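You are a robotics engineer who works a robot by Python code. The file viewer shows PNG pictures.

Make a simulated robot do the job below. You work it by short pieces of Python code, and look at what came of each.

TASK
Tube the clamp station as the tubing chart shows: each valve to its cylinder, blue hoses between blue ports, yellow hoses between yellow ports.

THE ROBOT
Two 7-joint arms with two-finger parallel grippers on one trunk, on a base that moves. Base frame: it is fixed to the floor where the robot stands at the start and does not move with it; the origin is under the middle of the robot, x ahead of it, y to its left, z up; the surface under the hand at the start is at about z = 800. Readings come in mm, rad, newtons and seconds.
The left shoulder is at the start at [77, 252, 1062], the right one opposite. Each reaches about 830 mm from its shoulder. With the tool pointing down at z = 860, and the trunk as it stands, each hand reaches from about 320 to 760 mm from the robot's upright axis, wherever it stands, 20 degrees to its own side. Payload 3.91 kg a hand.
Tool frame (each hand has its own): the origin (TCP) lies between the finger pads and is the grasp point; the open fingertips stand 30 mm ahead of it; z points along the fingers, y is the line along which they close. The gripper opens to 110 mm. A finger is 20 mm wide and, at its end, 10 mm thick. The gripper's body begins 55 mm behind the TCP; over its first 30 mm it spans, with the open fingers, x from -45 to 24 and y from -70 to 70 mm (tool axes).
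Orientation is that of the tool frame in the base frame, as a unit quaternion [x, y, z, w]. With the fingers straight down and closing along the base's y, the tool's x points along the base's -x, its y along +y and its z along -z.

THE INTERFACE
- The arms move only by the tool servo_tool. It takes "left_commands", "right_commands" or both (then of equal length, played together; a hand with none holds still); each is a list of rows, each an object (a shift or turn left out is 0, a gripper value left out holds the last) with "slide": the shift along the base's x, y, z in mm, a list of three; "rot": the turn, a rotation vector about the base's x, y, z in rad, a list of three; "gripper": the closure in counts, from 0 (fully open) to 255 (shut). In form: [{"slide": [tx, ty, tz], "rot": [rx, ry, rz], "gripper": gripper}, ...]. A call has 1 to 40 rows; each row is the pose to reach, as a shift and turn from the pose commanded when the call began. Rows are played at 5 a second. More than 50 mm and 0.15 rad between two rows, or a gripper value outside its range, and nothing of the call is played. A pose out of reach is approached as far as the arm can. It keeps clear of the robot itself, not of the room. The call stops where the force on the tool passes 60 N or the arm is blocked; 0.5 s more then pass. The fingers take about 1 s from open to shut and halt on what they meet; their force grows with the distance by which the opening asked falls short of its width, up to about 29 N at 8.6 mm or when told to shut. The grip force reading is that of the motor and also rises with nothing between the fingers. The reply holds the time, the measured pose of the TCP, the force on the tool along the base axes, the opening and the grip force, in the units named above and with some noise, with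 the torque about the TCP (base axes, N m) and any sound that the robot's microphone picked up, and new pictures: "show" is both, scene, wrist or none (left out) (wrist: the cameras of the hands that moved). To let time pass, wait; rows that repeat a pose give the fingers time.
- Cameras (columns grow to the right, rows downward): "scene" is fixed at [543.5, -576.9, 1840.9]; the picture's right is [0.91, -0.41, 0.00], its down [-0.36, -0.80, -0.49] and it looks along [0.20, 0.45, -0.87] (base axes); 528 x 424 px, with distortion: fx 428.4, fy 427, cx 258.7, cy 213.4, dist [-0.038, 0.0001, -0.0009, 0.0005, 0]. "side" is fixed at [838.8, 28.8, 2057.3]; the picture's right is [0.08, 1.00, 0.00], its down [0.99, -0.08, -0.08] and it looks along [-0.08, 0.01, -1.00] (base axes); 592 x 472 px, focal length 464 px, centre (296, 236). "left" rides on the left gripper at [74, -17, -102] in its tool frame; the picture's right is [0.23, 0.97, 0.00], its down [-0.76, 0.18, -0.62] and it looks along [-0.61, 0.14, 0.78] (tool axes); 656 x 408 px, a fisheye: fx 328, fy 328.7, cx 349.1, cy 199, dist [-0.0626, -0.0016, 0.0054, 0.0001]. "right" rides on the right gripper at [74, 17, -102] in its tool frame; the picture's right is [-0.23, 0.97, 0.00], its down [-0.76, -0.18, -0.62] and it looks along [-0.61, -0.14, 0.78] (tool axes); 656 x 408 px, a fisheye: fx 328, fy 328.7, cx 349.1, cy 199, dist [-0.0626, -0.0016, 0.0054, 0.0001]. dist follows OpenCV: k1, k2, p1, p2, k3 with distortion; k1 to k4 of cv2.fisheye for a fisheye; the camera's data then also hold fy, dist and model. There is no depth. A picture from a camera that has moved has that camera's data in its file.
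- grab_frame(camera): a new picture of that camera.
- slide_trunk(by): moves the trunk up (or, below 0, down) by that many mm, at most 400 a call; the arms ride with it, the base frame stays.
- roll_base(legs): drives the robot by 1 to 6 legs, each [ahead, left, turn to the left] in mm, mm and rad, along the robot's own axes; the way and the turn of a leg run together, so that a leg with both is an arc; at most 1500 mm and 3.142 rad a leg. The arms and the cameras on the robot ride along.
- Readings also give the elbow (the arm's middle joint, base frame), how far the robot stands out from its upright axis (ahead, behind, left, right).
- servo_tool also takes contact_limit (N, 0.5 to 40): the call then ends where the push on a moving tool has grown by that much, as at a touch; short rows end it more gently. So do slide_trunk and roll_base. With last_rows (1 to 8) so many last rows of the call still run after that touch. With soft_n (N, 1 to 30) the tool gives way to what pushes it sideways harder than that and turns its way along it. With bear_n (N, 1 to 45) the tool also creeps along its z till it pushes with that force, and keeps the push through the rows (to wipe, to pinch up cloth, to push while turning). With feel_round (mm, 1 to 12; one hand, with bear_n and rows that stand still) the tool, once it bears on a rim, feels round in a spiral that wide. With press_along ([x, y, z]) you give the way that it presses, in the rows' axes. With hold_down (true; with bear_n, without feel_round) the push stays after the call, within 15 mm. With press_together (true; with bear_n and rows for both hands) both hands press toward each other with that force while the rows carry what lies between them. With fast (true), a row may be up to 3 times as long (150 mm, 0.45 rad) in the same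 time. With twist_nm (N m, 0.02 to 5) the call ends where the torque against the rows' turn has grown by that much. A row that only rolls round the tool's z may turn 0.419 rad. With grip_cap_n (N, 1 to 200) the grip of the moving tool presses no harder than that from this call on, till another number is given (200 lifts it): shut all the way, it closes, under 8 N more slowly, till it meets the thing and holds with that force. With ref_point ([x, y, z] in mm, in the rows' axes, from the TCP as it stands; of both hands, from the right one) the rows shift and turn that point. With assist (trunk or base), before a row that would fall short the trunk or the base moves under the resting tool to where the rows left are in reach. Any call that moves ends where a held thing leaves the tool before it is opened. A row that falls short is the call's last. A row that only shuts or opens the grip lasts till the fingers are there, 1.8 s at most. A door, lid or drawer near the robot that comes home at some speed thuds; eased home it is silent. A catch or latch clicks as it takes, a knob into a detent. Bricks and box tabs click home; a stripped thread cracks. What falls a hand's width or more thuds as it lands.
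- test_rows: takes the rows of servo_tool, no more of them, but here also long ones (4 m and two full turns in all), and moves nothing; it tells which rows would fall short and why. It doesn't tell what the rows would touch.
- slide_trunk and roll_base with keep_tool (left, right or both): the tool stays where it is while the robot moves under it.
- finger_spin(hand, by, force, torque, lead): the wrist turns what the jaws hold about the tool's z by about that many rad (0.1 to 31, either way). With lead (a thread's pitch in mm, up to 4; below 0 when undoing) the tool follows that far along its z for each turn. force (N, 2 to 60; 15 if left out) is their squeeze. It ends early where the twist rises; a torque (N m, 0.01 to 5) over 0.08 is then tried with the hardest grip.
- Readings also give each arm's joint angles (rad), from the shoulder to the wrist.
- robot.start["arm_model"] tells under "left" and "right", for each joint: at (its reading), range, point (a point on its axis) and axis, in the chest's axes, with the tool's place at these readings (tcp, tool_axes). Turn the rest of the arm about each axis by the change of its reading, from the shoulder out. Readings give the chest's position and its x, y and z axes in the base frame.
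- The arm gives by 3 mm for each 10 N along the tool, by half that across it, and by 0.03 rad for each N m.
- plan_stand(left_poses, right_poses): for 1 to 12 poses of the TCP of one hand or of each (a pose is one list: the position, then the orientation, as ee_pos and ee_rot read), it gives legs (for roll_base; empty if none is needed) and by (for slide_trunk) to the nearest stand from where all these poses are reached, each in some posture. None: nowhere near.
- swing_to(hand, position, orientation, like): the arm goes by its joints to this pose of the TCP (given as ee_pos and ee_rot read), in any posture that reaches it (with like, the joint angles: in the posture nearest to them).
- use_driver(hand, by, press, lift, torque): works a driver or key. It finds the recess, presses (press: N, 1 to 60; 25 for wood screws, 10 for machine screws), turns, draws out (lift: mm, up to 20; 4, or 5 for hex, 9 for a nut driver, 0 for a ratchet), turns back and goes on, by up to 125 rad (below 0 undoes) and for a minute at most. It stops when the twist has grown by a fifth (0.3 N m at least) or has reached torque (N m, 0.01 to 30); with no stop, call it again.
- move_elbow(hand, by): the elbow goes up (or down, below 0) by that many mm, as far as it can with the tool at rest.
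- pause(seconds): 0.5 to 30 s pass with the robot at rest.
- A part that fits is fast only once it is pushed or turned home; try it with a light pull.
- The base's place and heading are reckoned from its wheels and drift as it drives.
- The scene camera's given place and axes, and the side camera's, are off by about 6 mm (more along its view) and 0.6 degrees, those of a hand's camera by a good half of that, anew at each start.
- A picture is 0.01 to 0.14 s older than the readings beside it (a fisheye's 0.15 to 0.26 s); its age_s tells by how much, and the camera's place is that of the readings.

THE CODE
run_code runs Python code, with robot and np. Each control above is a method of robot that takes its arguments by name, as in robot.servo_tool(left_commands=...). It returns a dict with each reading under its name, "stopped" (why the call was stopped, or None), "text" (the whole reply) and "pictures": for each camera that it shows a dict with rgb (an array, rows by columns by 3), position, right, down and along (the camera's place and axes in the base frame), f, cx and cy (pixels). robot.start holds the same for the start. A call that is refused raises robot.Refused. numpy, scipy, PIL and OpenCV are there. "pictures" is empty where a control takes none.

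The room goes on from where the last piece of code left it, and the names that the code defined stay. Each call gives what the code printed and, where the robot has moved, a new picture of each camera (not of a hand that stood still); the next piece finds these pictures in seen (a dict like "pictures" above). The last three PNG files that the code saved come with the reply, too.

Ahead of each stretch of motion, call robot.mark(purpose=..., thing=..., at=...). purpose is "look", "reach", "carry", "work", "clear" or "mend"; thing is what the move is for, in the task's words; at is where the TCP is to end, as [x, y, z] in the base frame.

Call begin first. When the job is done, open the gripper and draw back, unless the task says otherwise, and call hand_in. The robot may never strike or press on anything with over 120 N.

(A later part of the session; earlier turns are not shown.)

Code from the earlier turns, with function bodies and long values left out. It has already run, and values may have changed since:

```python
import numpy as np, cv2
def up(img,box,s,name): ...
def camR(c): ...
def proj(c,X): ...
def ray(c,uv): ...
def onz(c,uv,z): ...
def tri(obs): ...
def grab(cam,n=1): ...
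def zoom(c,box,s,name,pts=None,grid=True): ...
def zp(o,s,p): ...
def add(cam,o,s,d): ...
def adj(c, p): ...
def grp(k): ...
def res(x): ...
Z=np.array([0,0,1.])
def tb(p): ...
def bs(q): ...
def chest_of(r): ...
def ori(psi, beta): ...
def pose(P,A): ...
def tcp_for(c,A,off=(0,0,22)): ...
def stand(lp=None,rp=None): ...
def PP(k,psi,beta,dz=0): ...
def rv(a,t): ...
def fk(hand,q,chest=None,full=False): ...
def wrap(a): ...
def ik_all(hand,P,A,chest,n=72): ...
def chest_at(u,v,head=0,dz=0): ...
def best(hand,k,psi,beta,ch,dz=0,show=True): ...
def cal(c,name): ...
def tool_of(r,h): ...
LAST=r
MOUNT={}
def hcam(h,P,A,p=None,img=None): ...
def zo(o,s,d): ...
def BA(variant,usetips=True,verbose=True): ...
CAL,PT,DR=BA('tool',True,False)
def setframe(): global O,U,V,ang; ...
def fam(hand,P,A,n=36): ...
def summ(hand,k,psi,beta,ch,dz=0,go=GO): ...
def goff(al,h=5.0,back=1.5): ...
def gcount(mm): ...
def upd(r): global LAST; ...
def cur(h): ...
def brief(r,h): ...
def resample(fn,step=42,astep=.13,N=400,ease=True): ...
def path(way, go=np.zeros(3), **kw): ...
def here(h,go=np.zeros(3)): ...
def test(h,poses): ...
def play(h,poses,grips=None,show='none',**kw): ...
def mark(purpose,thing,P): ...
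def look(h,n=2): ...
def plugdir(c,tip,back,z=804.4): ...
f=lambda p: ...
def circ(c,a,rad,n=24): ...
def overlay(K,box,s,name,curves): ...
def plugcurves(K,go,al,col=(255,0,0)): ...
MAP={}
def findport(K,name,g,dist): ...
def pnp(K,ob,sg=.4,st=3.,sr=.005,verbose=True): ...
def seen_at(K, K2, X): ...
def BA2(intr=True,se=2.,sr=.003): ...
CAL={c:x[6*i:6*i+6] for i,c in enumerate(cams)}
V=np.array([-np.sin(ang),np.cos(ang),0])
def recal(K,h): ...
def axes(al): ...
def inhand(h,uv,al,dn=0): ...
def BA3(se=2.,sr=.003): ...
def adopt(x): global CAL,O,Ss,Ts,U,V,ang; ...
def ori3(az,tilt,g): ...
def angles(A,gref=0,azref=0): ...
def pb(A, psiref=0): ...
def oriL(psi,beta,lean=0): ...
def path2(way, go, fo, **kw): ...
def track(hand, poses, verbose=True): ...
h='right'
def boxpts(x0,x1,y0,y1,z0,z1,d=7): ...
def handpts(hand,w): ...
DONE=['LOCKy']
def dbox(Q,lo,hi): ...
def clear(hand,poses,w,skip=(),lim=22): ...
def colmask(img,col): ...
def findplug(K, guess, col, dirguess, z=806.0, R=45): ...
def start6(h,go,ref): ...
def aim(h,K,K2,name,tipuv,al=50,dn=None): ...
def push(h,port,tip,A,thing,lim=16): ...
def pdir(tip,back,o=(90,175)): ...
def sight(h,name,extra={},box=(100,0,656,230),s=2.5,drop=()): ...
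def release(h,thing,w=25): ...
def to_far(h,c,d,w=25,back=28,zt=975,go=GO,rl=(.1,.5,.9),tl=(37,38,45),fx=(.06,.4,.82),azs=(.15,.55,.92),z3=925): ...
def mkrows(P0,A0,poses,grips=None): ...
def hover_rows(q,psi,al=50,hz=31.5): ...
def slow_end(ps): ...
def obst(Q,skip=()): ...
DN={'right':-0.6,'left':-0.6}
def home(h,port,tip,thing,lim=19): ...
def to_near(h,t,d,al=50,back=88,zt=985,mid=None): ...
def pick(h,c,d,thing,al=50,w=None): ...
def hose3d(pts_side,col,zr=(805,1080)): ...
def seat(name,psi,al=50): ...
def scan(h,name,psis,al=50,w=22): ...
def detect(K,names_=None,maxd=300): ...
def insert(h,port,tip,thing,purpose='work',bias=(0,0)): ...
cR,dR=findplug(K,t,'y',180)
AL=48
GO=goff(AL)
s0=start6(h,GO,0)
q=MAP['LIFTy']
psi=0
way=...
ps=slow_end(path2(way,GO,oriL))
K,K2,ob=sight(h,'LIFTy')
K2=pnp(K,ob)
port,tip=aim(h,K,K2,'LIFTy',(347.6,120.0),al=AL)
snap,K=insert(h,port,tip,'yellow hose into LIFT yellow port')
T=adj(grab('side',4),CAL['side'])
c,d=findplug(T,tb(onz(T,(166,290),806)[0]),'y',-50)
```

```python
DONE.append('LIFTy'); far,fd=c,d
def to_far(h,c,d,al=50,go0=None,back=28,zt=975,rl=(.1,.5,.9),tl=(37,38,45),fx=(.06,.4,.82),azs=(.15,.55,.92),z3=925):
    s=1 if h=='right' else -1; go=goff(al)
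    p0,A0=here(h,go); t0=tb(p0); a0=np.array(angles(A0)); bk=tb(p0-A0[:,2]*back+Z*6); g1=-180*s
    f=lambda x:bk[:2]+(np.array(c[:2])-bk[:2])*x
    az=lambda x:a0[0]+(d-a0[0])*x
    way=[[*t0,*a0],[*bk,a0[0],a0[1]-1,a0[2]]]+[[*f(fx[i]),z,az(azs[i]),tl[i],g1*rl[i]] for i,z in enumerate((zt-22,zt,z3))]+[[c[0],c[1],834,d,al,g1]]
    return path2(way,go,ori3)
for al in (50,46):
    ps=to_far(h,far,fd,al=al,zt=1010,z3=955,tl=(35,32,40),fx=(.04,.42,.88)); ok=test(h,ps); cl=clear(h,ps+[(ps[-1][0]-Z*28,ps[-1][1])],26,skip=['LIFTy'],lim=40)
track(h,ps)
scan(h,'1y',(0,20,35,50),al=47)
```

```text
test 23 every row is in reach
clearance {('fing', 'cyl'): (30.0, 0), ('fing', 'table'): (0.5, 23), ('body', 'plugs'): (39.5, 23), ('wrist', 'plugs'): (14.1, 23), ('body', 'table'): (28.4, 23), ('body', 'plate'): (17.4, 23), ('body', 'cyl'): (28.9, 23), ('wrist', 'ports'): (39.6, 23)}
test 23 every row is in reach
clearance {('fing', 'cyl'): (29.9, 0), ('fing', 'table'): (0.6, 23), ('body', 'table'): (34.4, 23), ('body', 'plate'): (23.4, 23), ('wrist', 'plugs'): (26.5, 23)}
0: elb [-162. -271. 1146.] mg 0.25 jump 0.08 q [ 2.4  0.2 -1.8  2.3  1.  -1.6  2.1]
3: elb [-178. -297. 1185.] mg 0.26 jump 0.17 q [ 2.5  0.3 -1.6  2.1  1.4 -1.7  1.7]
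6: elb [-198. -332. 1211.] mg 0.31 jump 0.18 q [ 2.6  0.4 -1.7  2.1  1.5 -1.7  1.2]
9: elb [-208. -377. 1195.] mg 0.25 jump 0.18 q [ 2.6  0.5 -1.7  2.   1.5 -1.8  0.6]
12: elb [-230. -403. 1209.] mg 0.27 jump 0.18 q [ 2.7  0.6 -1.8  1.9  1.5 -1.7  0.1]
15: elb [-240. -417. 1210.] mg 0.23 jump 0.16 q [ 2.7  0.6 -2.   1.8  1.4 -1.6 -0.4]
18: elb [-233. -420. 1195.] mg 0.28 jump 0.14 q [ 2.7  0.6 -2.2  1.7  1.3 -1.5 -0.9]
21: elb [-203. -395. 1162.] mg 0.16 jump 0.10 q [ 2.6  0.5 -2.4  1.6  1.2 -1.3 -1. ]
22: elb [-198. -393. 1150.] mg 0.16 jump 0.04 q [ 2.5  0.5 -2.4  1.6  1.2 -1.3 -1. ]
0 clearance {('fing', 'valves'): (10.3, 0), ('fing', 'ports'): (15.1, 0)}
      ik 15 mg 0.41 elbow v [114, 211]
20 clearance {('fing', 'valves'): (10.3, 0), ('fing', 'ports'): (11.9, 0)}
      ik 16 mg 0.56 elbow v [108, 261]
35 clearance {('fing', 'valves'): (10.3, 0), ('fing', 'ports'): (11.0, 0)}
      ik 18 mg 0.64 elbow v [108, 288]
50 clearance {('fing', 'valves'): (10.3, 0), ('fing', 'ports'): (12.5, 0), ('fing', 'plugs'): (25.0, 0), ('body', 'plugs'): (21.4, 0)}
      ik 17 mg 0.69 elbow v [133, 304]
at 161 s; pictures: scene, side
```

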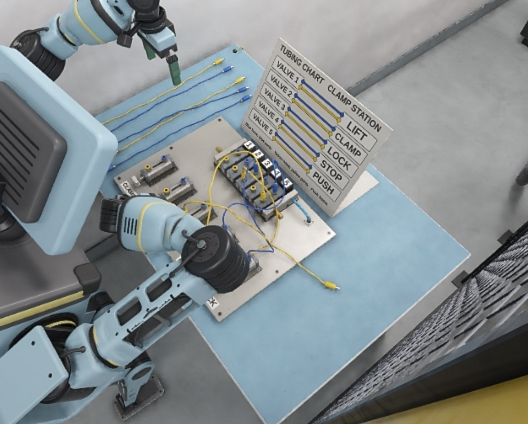

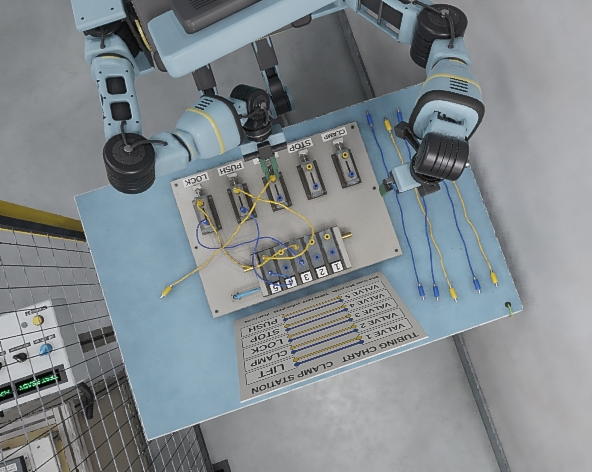

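```python
AL=46; GO=goff(AL)
release(h,'yellow hose in LIFT yellow port',27)
mark('reach','yellow hose, far plug',ps[-1][0]-Z*28)
r=play(h,ps)
K=look(h); c,d=findplug(K,far,'y',fd); zoom(K,(250,60,470,280),4,'a.png',proj(K,[bs(c)]))
```

```text
t 166.9 stop: None | tcp [  80.4 -352.3  855.3] F [-1.6, -0.1, -1.0]  w 27.4 gf 0.1 elb [-199. -417. 1109.] q [ 2.37  0.63 -2.16  1.54  1.02 -1.49 -1.05] chest z 1071.5
   >> right joints allow a turn about the tool's z of: [5.585, -1.92]
   err [ 3.4 -0.6 -1.3] [-0.013 -0.006 -0.003]
plug at [  84.5 -368.1] dir -59.2 / -59.4 len 29.4 wid 12.8
at 167 s; pictures: scene, right, side, a.png
```

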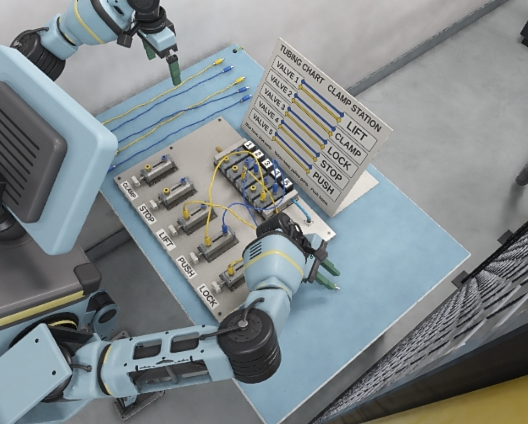

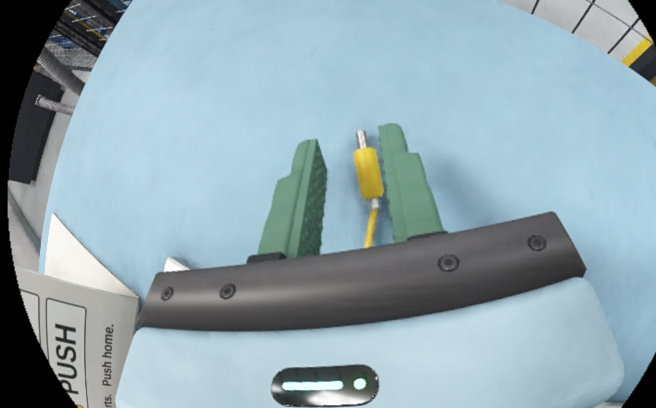

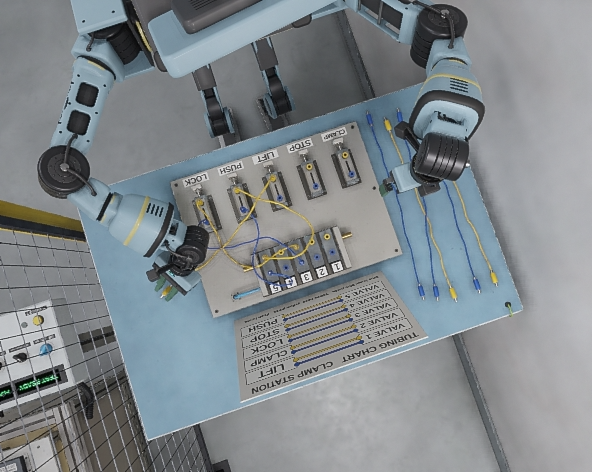

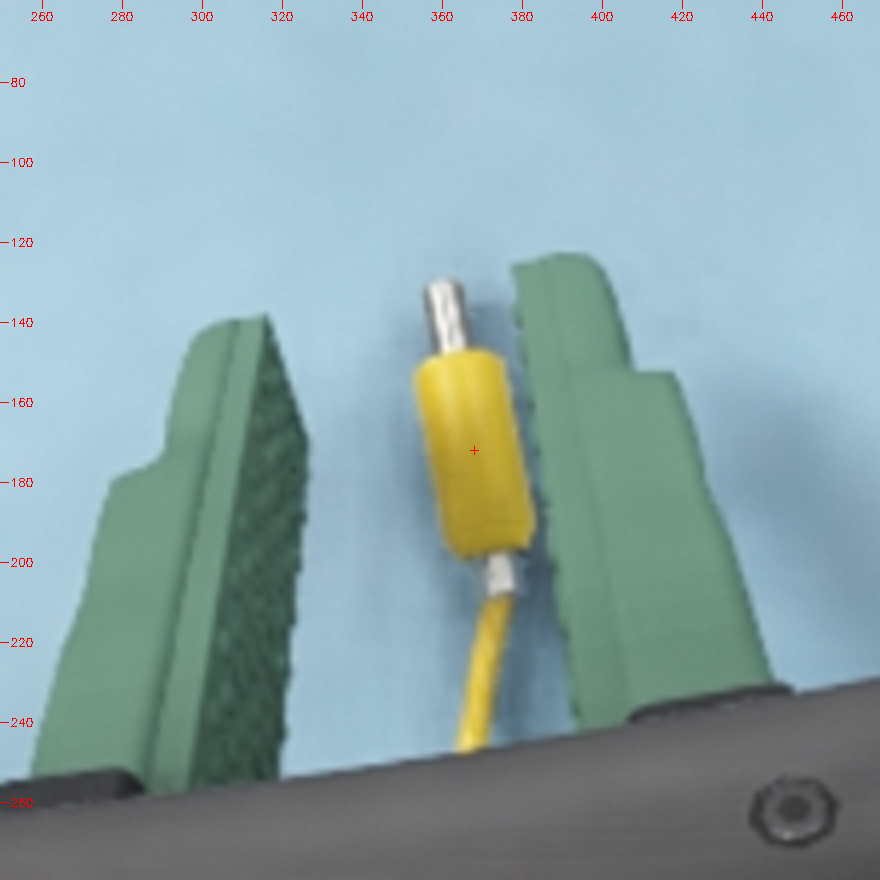

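```python
r=pick(h,c,d,'yellow hose, far plug',al=AL)
s0=start6(h,GO,120); q=MAP['1y']; psi=50
way=[s0,[s0[0]-3,s0[1]+4,848,s0[3]-2,-42,0],[65,-310,950,105,-14,0],[45,-150,1030,80,18,0],[62,25,1025,58,34,0],[q[0]-3,q[1]-3,q[2]+85,psi,42,0]]+hover_rows(q,psi,al=AL)
ps=slow_end(path2(way,GO,oriL)); ok=test(h,ps); cl=clear(h,ps+[(ps[-1][0]-Z*20,ps[-1][1])],24,skip=['1y'])
if ok and 10<LAST[h+'_grip_width']<13 and all(v[0]>2 for v in cl.values()):
    mark('carry','yellow hose to valve 1 yellow port',ps[-1][0]-Z*20)
    r=play(h,ps); K,K2,ob=sight(h,'1y')
```

```text
t 170.0 stop: None | tcp [  74.4 -353.3  828.8] F [0.0, 1.0, 0.6]  w 11.7 gf 28.7 elb [-200. -423. 1096.] q [ 2.32  0.64 -2.16  1.56  0.98 -1.45 -1.03] chest z 1071.4
   >> right joints allow a turn about the tool's z of: [5.585, -2.094]
   >> a touch in row 10; it went on from row 11
grasp at [  82.8 -367.5  806.3]
test 21 every row is in reach
clearance {('fing', 'valves'): (9.8, 21), ('fing', 'ports'): (11.8, 21), ('body', 'plugs'): (19.9, 21)}
t 174.6 stop: None | tcp [ 74.3  65.9 914. ] F [-0.7, 0.1, -0.4]  w 11.6 gf 28.8 elb [-160. -301. 1111.] q [ 2.29  0.27 -1.85  1.46  1.43 -0.63  0.48] chest z 1075.1
   >> right joints allow a turn about the tool's z of: [2.618, -3.491]
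   err [ 1.  -0.6 -0.3] [0.006 0.006 0.004]
pnp shift [-0.78 -0.39 -0.24] rot [ 0.0027 -0.0028 -0.0022] {'CLAMPb': [-0.0, -0.0], '1y': [-0.3, 0.0], '2y': [2.4, -0.0], '2b': [-0.1, -0.0], '4y': [-0.2, 0.1], '4b': [0.1, -0.1]}
at 175 s; pictures: scene, right, side, b.png, a.png
```

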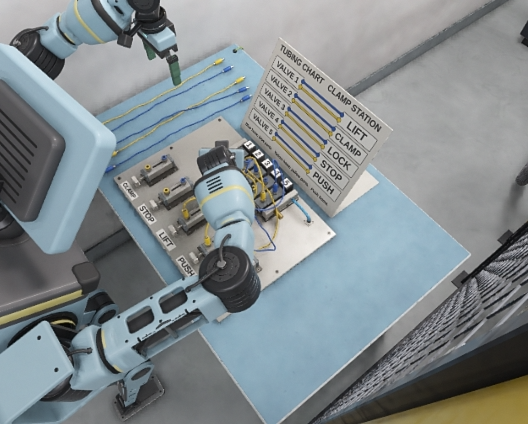

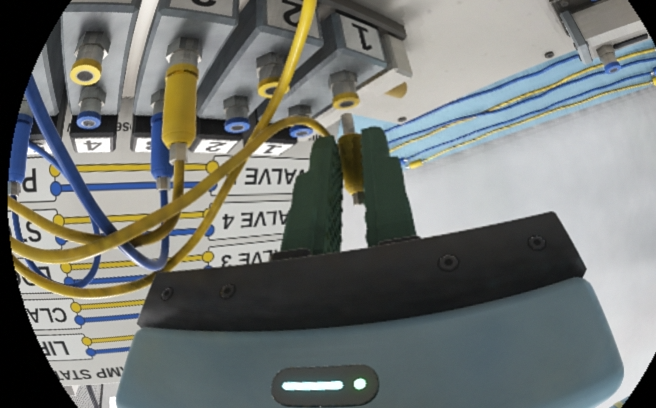

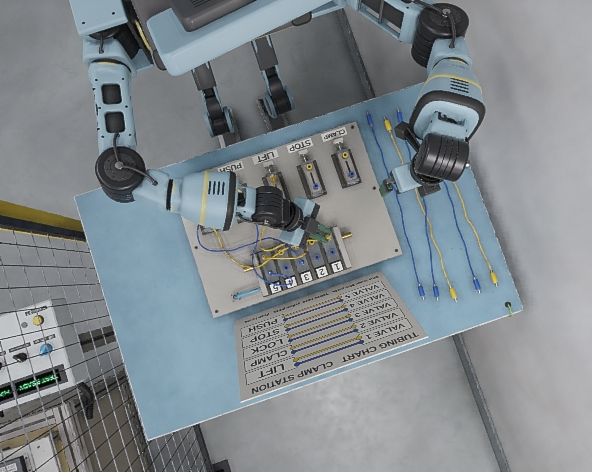

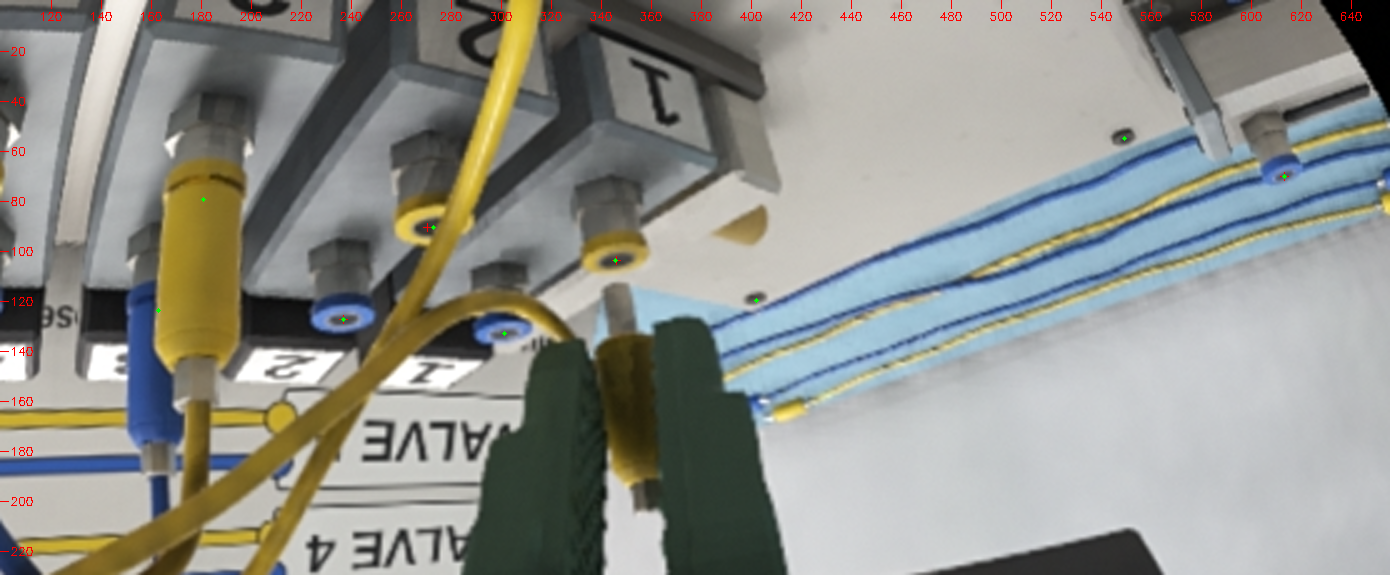

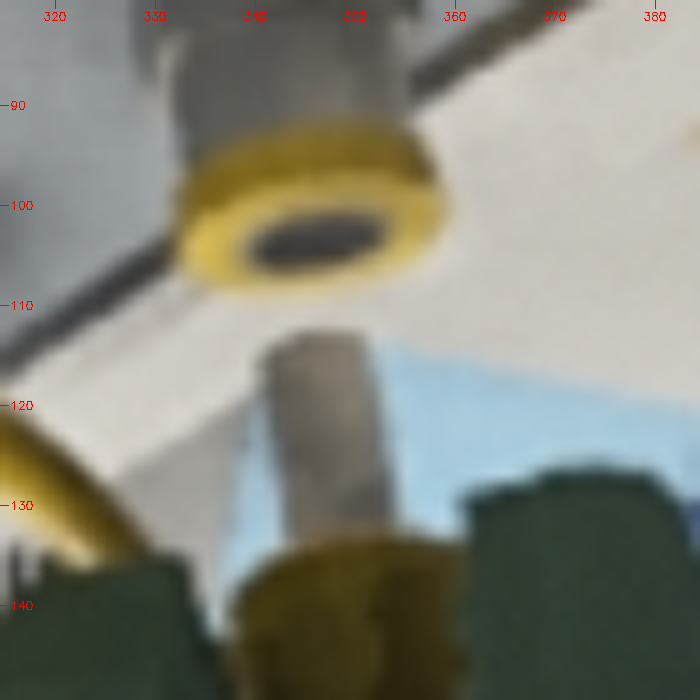

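```python
ob.pop('2y'); K2=pnp(K,ob)
port,tip=aim(h,K,K2,'1y',(346.4,115.2),al=AL)
snap,K=insert(h,port,tip,'yellow hose into valve 1 yellow port')
T=adj(grab('side',3),CAL['side']); zoom(T,(220,160,370,300),7,'b.png')
```

```text
pnp shift [-0.49 -0.73 -0.44] rot [ 0.0019 -0.0011 -0.0016] {'CLAMPb': [-0.1, 0.0], '1y': [0.0, 0.0], '2b': [0.1, -0.1], '4y': [-0.1, 0.1], '4b': [0.0, -0.0]}
tip in tool [11.33  0.12 45.13] tip - port [ 0.38 -0.88  6.54]
t 176.7 stop: stopped in row 7 (right hand): the force on the tool changed by as much as was asked; the commanded pose now lies on the row's line, as far along as the tool got | tcp [ 72.9  66.5 904.6] F [-0.7, -2.4, -3.2]  w 11.6 gf 28.8 elb [-154. -300. 1104.] q [ 2.27  0.26 -1.85  1.46  1.4  -0.63  0.49] chest z 1075.1
   >> right joints allow a turn about the tool's z of: [2.618, -3.491]
   >> stopped in row 7 (right hand): the force on the tool changed by as much as was asked; the commanded pose now lies on the row's line, as far along as the tool got
tip - port [-0.99 -0.32 -2.89]
t 179.1 stop: stopped in row 9 (right hand): the force on the tool changed by as much as was asked; the commanded pose now lies on the row's line, as far along as the tool got | tcp [ 71.8  67.7 895.9] F [-0.4, -1.0, 1.6]  w 11.6 gf 29.3 elb [-155. -301. 1097.] q [ 2.25  0.27 -1.85  1.47  1.34 -0.61  0.52] chest z 1075.1
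   >> right joints allow a turn about the tool's z of: [2.618, -3.491]
   >> heard: snap
   >> stopped in row 9 (right hand): the force on the tool changed by as much as was asked; the commanded pose now lies on the row's line, as far along as the tool got
tip - port [ -1.49   1.12 -11.27]
SNAP True
at 179 s; pictures: scene, right, side, a.png, b.png
```

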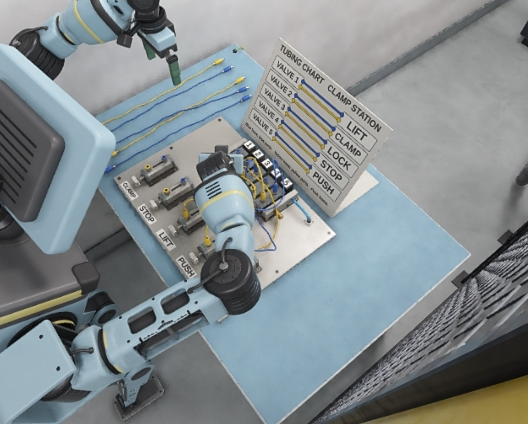

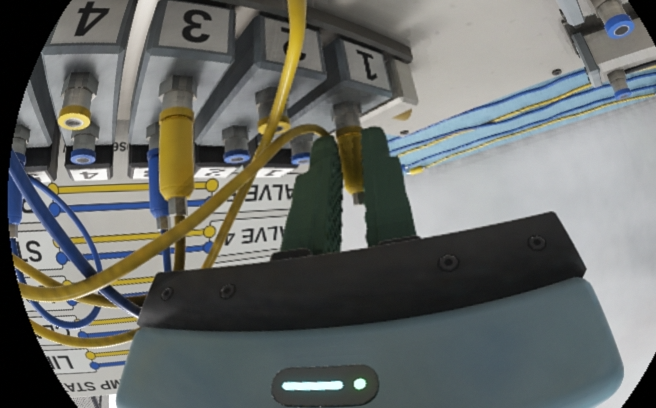

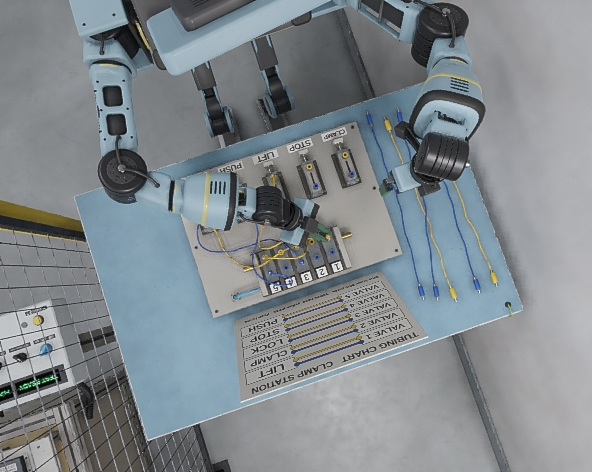

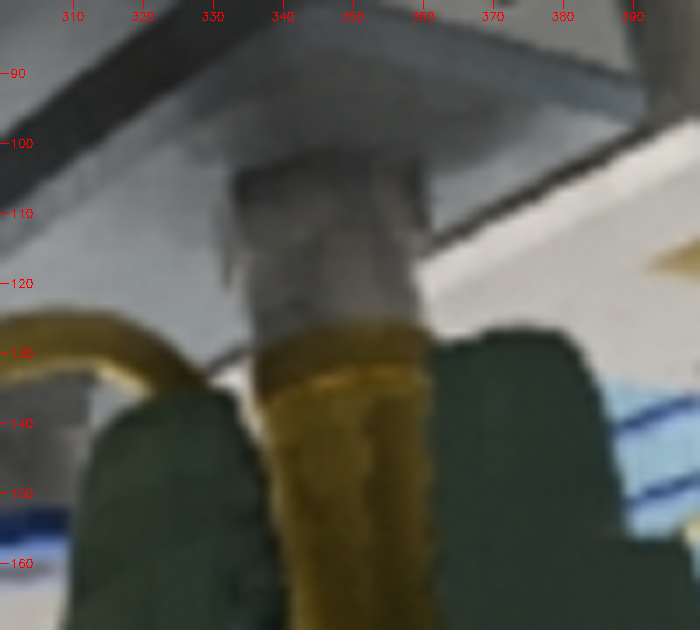

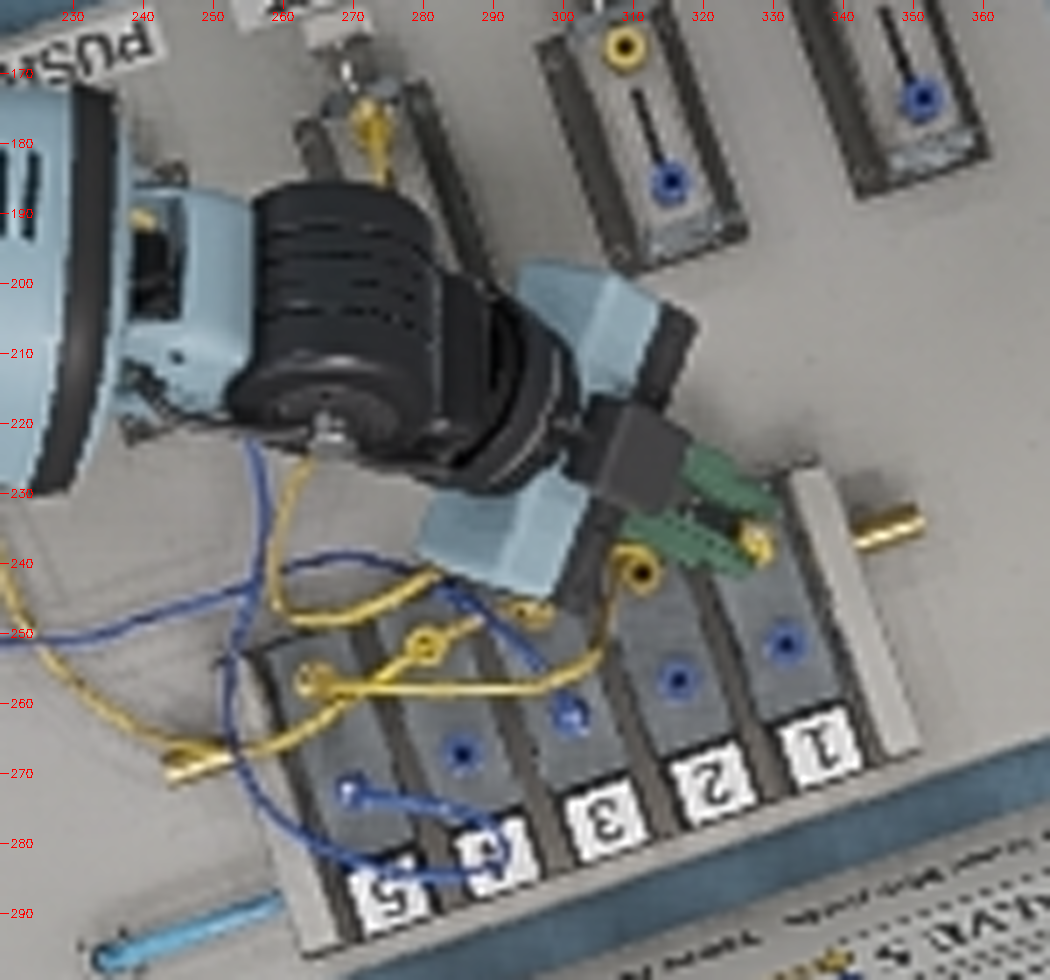

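```python
DONE.append('1y')
def ev(hand,c,psi,beta,al,ch,dz=0):
    A=ori(psi,beta); P=bs(np.array(c,float))+Z*dz-A@goff(al)
    sols=[s for s in ik_all(hand,P,A,ch,72) if s[0][5]<.3 and s[0][2]<0 and s[0][0]>.5]
    if not sols: return 'NONE'
    vs=[tb(s[2])[1] for s in sols]; return '%.2f/%d-%d'%(max(s[1] for s in sols),min(vs),max(vs))
tasks=[('L1n',tb(PT['L1n']),0,-50,50,28),('L3n',tb(PT['L3n']),0,-50,50,28),('L4n',tb(PT['L4n']),0,-48,48,28),('L5n',tb(PT['L5n']),0,-46,46,28),
 ('lift',(-170,330,925),0,-20,50,0),('CLy0',MAP['CLAMPy'],0,40,50,14),('CLy-65',MAP['CLAMPy'],-65,40,50,14),('CLb-70',MAP['CLAMPb'],-70,40,50,14),('STy-30',MAP['STOPy'],-30,40,50,14),('4b',MAP['4b'],0,40,50,14),('1b',MAP['1b'],-80,40,50,14),('far',(240,330,806),190,-50,50,28),('far2',(200,400,806),220,-50,50,28)]
for st in [(-566,8,0.8,0),(-566,-50,0,0),(-566,-50,0,80),(-510,-40,15,0),(-510,-40,15,80),(-470,-30,25,0),(-530,-70,10,60)]:
    ch=chest_at(*st); print(st,'shoulder',tb(ch[0]+ch[1]@[20,252,0]).round(0)); print('    ',' '.join('%s:%s'%(t[0],ev('left',*t[1:5],ch,t[5])) for t in tasks))
```

```text
(-566, 8, 0.8, 0) shoulder [-492.  261. 1063.]
     L1n:0.26/442-497 L3n:0.16/473-511 L4n:0.12/495-515 L5n:0.11/509-527 lift:0.28/526-545 CLy0:NONE CLy-65:0.29/396-567 CLb-70:0.53/370-547 STy-30:0.09/323-480 4b:0.38/130-230 1b:0.78/243-359 far:0.89/289-421 far2:0.82/284-423
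(-566, -50, 0, 0) shoulder [-488.  202. 1063.]
     L1n:0.20/430-459 L3n:0.12/440-462 L4n:0.09/447-461 L5n:0.09/463-469 lift:0.18/497-505 CLy0:NONE CLy-65:0.34/443-524 CLb-70:0.58/381-507 STy-30:0.03/291-472 4b:0.58/76-232 1b:0.80/219-336 far:0.80/286-388 far2:0.89/270-390
(-566, -50, 0, 80) shoulder [-488.  202. 1143.]
     L1n:0.27/413-453 L3n:0.21/425-458 L4n:0.19/433-461 L5n:0.19/444-468 lift:0.37/489-507 CLy0:0.03/200-492 CLy-65:0.39/429-521 CLb-70:0.63/370-502 STy-30:0.09/124-469 4b:0.57/72-226 1b:0.86/218-326 far:0.83/280-368 far2:0.94/266-371
(-510, -40, 15, 0) shoulder [-500.  224. 1063.]
     L1n:0.24/415-470 L3n:0.15/432-473 L4n:0.12/444-474 L5n:0.11/458-484 lift:0.30/468-516 CLy0:0.00/392-500 CLy-65:0.35/372-538 CLb-70:0.60/362-519 STy-30:0.08/293-475 4b:0.24/152-226 1b:0.56/211-332 far:0.75/288-389 far2:0.76/250-392
(-510, -40, 15, 80) shoulder [-500.  224. 1143.]
     L1n:0.30/398-460 L3n:0.22/428-468 L4n:0.21/439-471 L5n:0.20/453-480 lift:0.44/464-519 CLy0:0.07/102-497 CLy-65:0.40/312-534 CLb-70:0.65/310-514 STy-30:0.14/102-472 4b:0.23/146-220 1b:0.53/212-320 far:0.69/281-368 far2:0.70/249-372
(-470, -30, 25, 0) shoulder [-506.  231. 1063.]
     L1n:0.26/388-471 L3n:0.17/424-475 L4n:0.15/438-477 L5n:0.14/454-488 lift:0.33/437-520 CLy0:0.02/368-501 CLy-65:0.36/366-542 CLb-70:0.62/354-522 STy-30:0.11/286-475 4b:0.03/212-222 1b:0.35/236-327 far:0.55/287-388 far2:0.56/240-390
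(-530, -70, 10, 60) shoulder [-497.  192. 1123.]
     L1n:0.26/401-444 L3n:0.18/413-444 L4n:0.15/420-446 L5n:0.15/431-453 lift:0.38/461-496 CLy0:0.03/117-488 CLy-65:0.41/346-511 CLb-70:0.66/321-493 STy-30:0.10/91-466 4b:0.41/95-223 1b:0.69/203-312 far:0.78/282-356 far2:0.85/241-360
at 179 s; pictures: none, as the robot has not moved
```

```python
s0=start6(h,GO,50); p0,A0=here(h,GO); bk=tb(p0-A0[:,2]*85)
way=[s0,[*tb(p0-A0[:,2]*40),*s0[3:]],[*bk,*s0[3:]],[20,-30,1020,54,36,0],[-10,-225,1050,62,26,0]]
ps=path2(way,GO,oriL); track(h,ps); ok=test(h,ps); cl=clear(h,ps,24,skip=['1y'])
if ok:
    release(h,'yellow hose in valve 1 yellow port',24)
    mark('clear','right hand off the hoses',ps[-1][0])
    r=play(h,ps)
    T=adj(grab('side',3),CAL['side']); S=adj(grab('scene',3),CAL['scene']); zoom(T,(200,150,370,310),6,'b.png'); zoom(S,(170,120,320,290),6,'c.png')
```

```text
0: elb [-162. -316. 1110.] mg 0.67 jump 0.07 q [ 2.3  0.3 -1.9  1.5  1.4 -0.6  0.6]
3: elb [-191. -386. 1137.] mg 0.59 jump 0.13 q [ 2.4  0.5 -1.7  1.8  1.5 -0.9  0.4]
6: elb [-226. -438. 1150.] mg 0.52 jump 0.10 q [ 2.4  0.7 -1.5  1.7  1.8 -1.2  0.1]
9: elb [-275. -492. 1143.] mg 0.48 jump 0.11 q [ 2.5  0.9 -1.5  1.7  1.9 -1.4 -0.2]
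10: elb [-285. -498. 1149.] mg 0.43 jump 0.07 q [ 2.5  1.  -1.6  1.7  2.  -1.4 -0.3]
test 11 every row is in reach
clearance {('fing', 'ports'): (17.0, 0)}
t 182.3 stop: None | tcp [ -16.7 -240.5 1071.8] F [0.7, -0.6, 0.1]  w 24.4 gf 0.0 elb [-287. -497. 1155.] q [ 2.58  0.97 -1.66  1.7   2.01 -1.4  -0.3 ] chest z 1075.6
   >> right joints allow a turn about the tool's z of: [3.316, -2.793]
   err [ 1.2 -0.7 -0.8] [-0.003  0.005 -0.002]
at 182 s; pictures: scene, right, side, b.png, c.png
```

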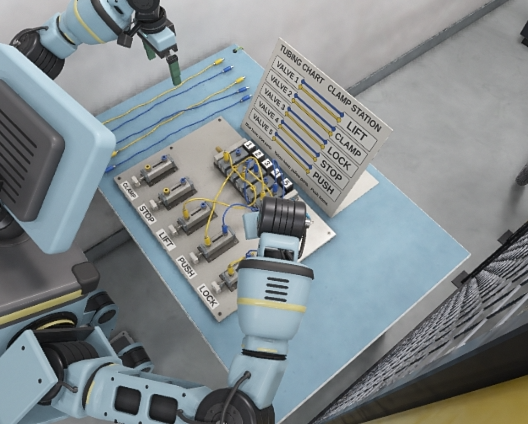

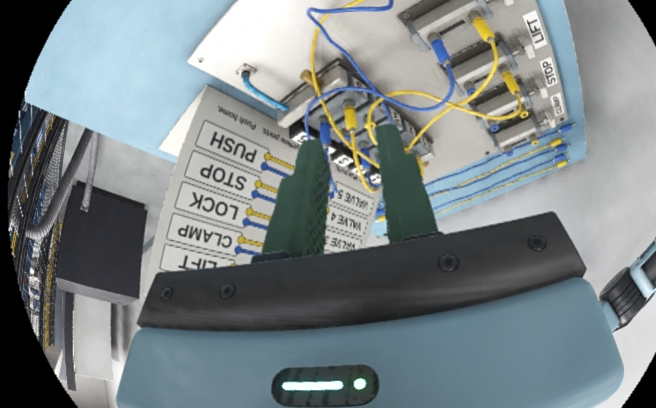

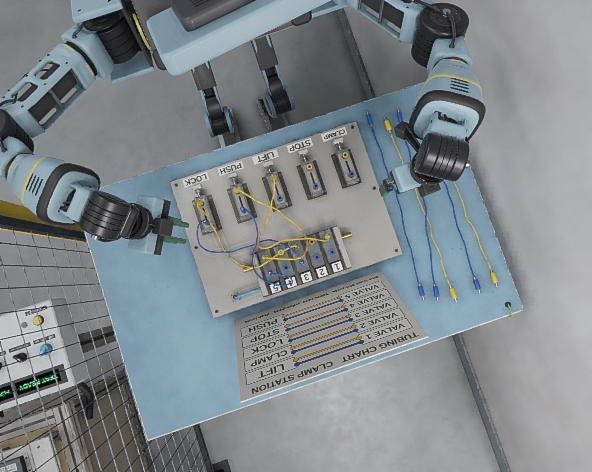

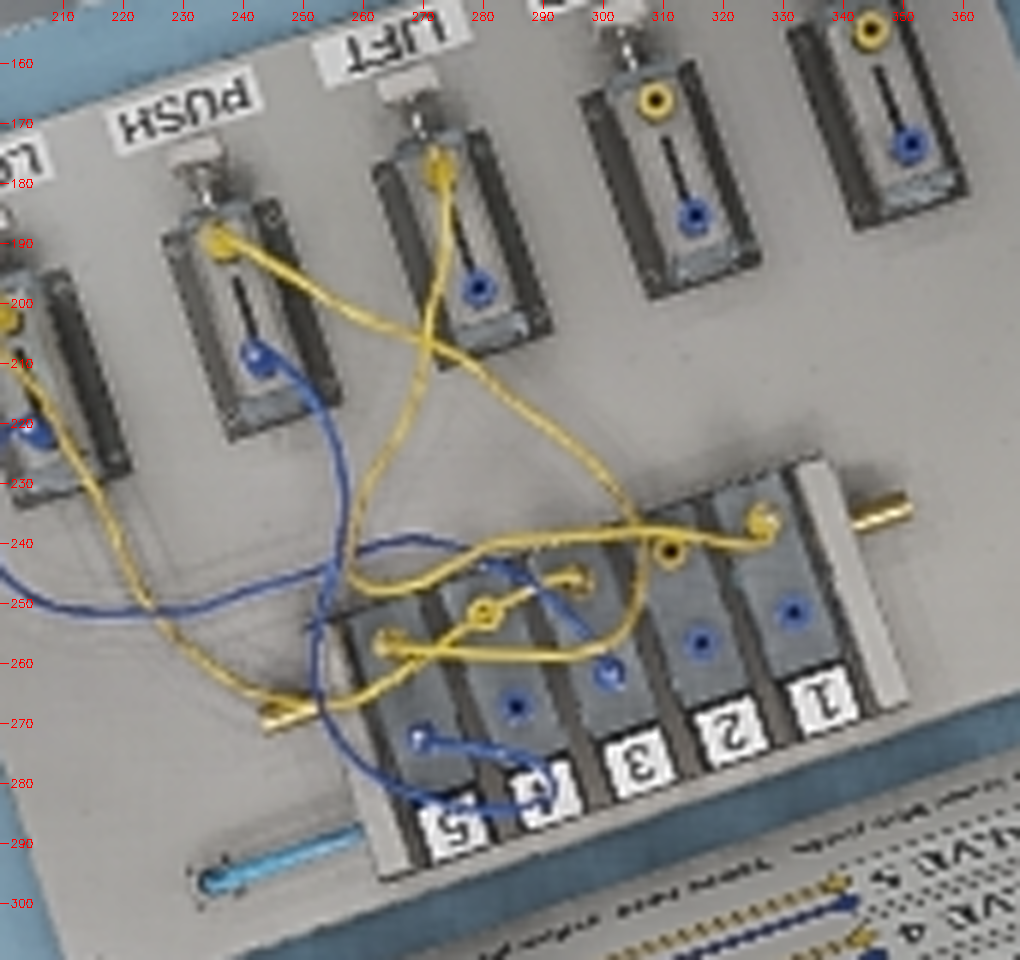

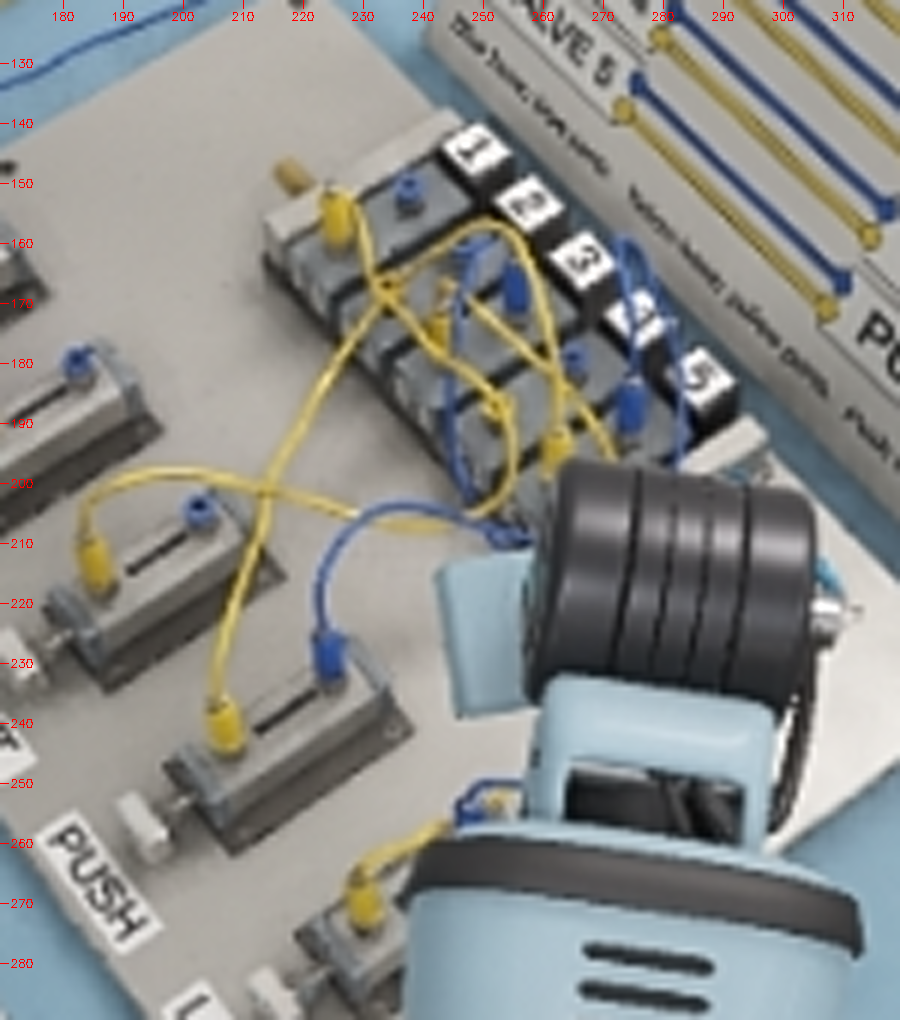

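```python
import inspect
names=[k for k,v in globals().items() if callable(v) and getattr(v,'__module__',None) in ('__main__',None,'builtins') and hasattr(v,'__code__')]
T=adj(grab('side',4),CAL['side']); S=adj(grab('scene',4),CAL['scene'])
zoom(T,(120,20,520,400),3,'a.png'); zoom(S,(60,40,460,360),3,'b.png')
print(LAST['text'])
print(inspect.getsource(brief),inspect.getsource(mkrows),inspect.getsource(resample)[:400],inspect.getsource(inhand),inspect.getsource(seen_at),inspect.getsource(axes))
print(CAL,DN,MOUNT)
```

```text
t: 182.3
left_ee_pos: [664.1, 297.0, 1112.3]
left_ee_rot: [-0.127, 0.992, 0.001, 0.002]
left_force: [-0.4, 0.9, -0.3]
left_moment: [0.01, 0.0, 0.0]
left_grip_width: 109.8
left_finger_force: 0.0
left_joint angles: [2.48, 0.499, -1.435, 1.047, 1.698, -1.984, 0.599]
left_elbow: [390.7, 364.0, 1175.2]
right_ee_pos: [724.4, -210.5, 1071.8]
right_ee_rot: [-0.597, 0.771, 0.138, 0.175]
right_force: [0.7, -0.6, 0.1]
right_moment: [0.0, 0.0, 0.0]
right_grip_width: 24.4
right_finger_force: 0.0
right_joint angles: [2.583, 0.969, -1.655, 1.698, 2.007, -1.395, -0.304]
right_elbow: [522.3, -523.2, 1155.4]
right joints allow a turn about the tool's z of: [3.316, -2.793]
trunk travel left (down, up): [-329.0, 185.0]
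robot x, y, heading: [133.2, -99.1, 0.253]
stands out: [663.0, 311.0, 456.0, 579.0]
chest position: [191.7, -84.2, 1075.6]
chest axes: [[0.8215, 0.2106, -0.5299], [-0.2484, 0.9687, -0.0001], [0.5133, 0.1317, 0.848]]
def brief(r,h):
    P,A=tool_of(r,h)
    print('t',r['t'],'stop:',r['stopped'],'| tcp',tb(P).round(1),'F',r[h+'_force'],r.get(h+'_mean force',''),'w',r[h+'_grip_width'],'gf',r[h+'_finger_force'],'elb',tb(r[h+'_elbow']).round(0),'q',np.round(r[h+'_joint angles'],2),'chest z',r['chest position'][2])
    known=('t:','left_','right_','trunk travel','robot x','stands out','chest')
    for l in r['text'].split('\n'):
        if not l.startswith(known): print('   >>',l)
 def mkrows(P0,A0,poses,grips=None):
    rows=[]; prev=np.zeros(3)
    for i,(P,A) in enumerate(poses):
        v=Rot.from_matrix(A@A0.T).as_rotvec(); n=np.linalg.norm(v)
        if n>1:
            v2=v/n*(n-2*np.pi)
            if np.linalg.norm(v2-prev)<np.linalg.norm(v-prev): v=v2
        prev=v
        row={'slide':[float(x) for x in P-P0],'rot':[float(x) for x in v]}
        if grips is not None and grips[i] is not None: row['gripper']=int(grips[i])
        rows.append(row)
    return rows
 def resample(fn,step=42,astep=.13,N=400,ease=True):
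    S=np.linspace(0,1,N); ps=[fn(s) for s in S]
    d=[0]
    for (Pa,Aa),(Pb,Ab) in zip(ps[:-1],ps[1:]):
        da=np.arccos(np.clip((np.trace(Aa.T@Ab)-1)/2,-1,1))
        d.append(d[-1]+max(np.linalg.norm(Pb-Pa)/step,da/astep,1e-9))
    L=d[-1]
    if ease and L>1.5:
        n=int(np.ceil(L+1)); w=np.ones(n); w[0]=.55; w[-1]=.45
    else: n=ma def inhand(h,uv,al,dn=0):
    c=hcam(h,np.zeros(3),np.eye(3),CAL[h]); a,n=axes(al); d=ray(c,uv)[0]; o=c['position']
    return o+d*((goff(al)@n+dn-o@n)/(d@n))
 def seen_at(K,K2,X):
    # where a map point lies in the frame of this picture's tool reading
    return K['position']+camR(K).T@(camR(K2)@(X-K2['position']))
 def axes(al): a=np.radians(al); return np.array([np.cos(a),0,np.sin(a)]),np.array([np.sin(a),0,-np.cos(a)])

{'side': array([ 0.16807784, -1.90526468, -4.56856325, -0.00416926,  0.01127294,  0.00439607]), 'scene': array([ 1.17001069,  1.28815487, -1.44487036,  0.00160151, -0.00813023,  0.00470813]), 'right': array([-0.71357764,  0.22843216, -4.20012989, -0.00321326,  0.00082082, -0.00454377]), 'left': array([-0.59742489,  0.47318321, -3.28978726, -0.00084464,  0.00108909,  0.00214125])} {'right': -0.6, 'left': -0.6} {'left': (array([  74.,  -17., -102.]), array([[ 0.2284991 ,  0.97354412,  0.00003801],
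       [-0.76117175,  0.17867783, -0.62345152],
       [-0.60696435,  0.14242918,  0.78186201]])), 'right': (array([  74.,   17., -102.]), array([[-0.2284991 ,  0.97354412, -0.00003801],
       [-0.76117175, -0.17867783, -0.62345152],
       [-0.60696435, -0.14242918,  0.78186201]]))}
at 182 s; pictures: a.png, b.png
```

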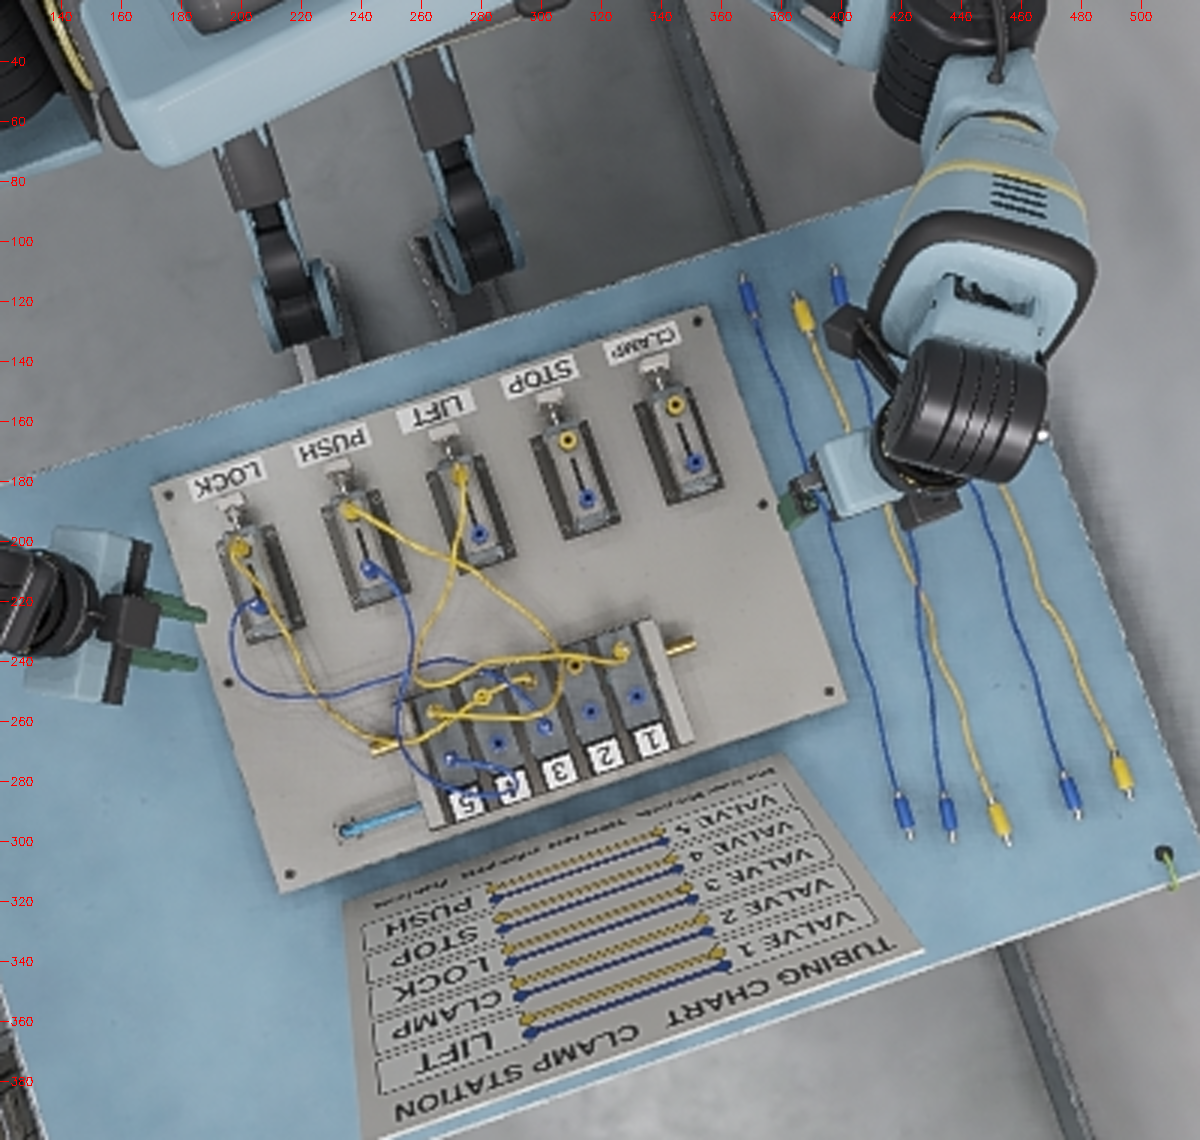

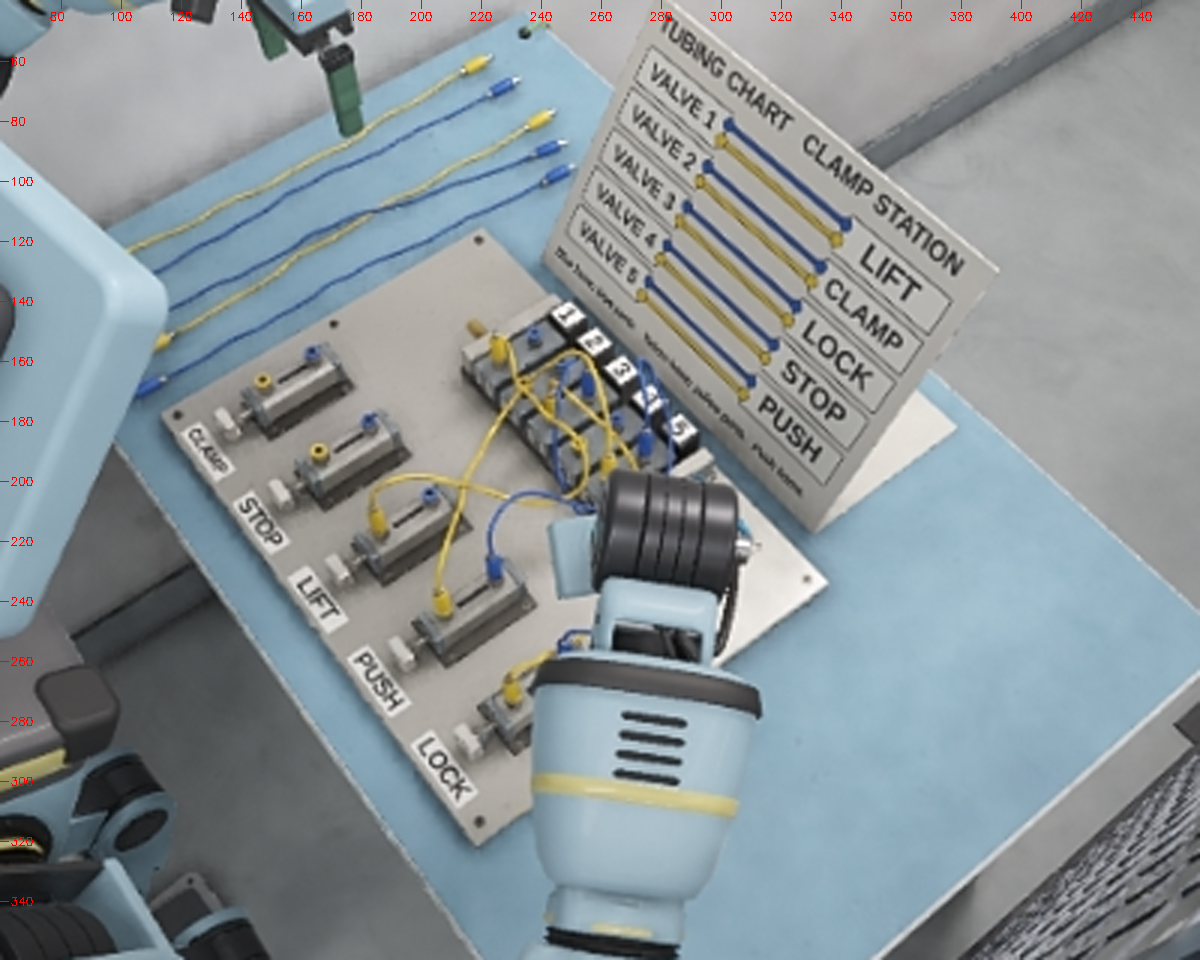

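```python
e=np.array(LAST['right_elbow']); P,A=cur('right'); W=P-190*A[:,2]
print(tb(e),tb(W))
pts=[proj(T,x)[0] for x in (e,W,e-V*70+Z*70,W-V*70+Z*70)]
post=[proj(T,bs([u,-590,z]))[0] for u in (-190,-130) for z in (800,1000,1200,1400)]
zoom(T,(0,0,300,300),4,'a.png',pts+post)
pts=[proj(S,x)[0] for x in (e,W,e-V*70+Z*70,W-V*70+Z*70)]
post=[proj(S,bs([u,-590,z]))[0] for u in (-190,-130) for z in (800,1000,1200,1400)]
zoom(S,(0,0,528,424),2,'b.png',pts+post)
zoom(T,(0,0,592,472),2,'c.png')
```

```text
[-286.93923774 -496.59769553 1155.4       ] [ -54.99838641 -313.60105779 1242.93557064]
at 182 s; pictures: a.png, b.png, c.png
```

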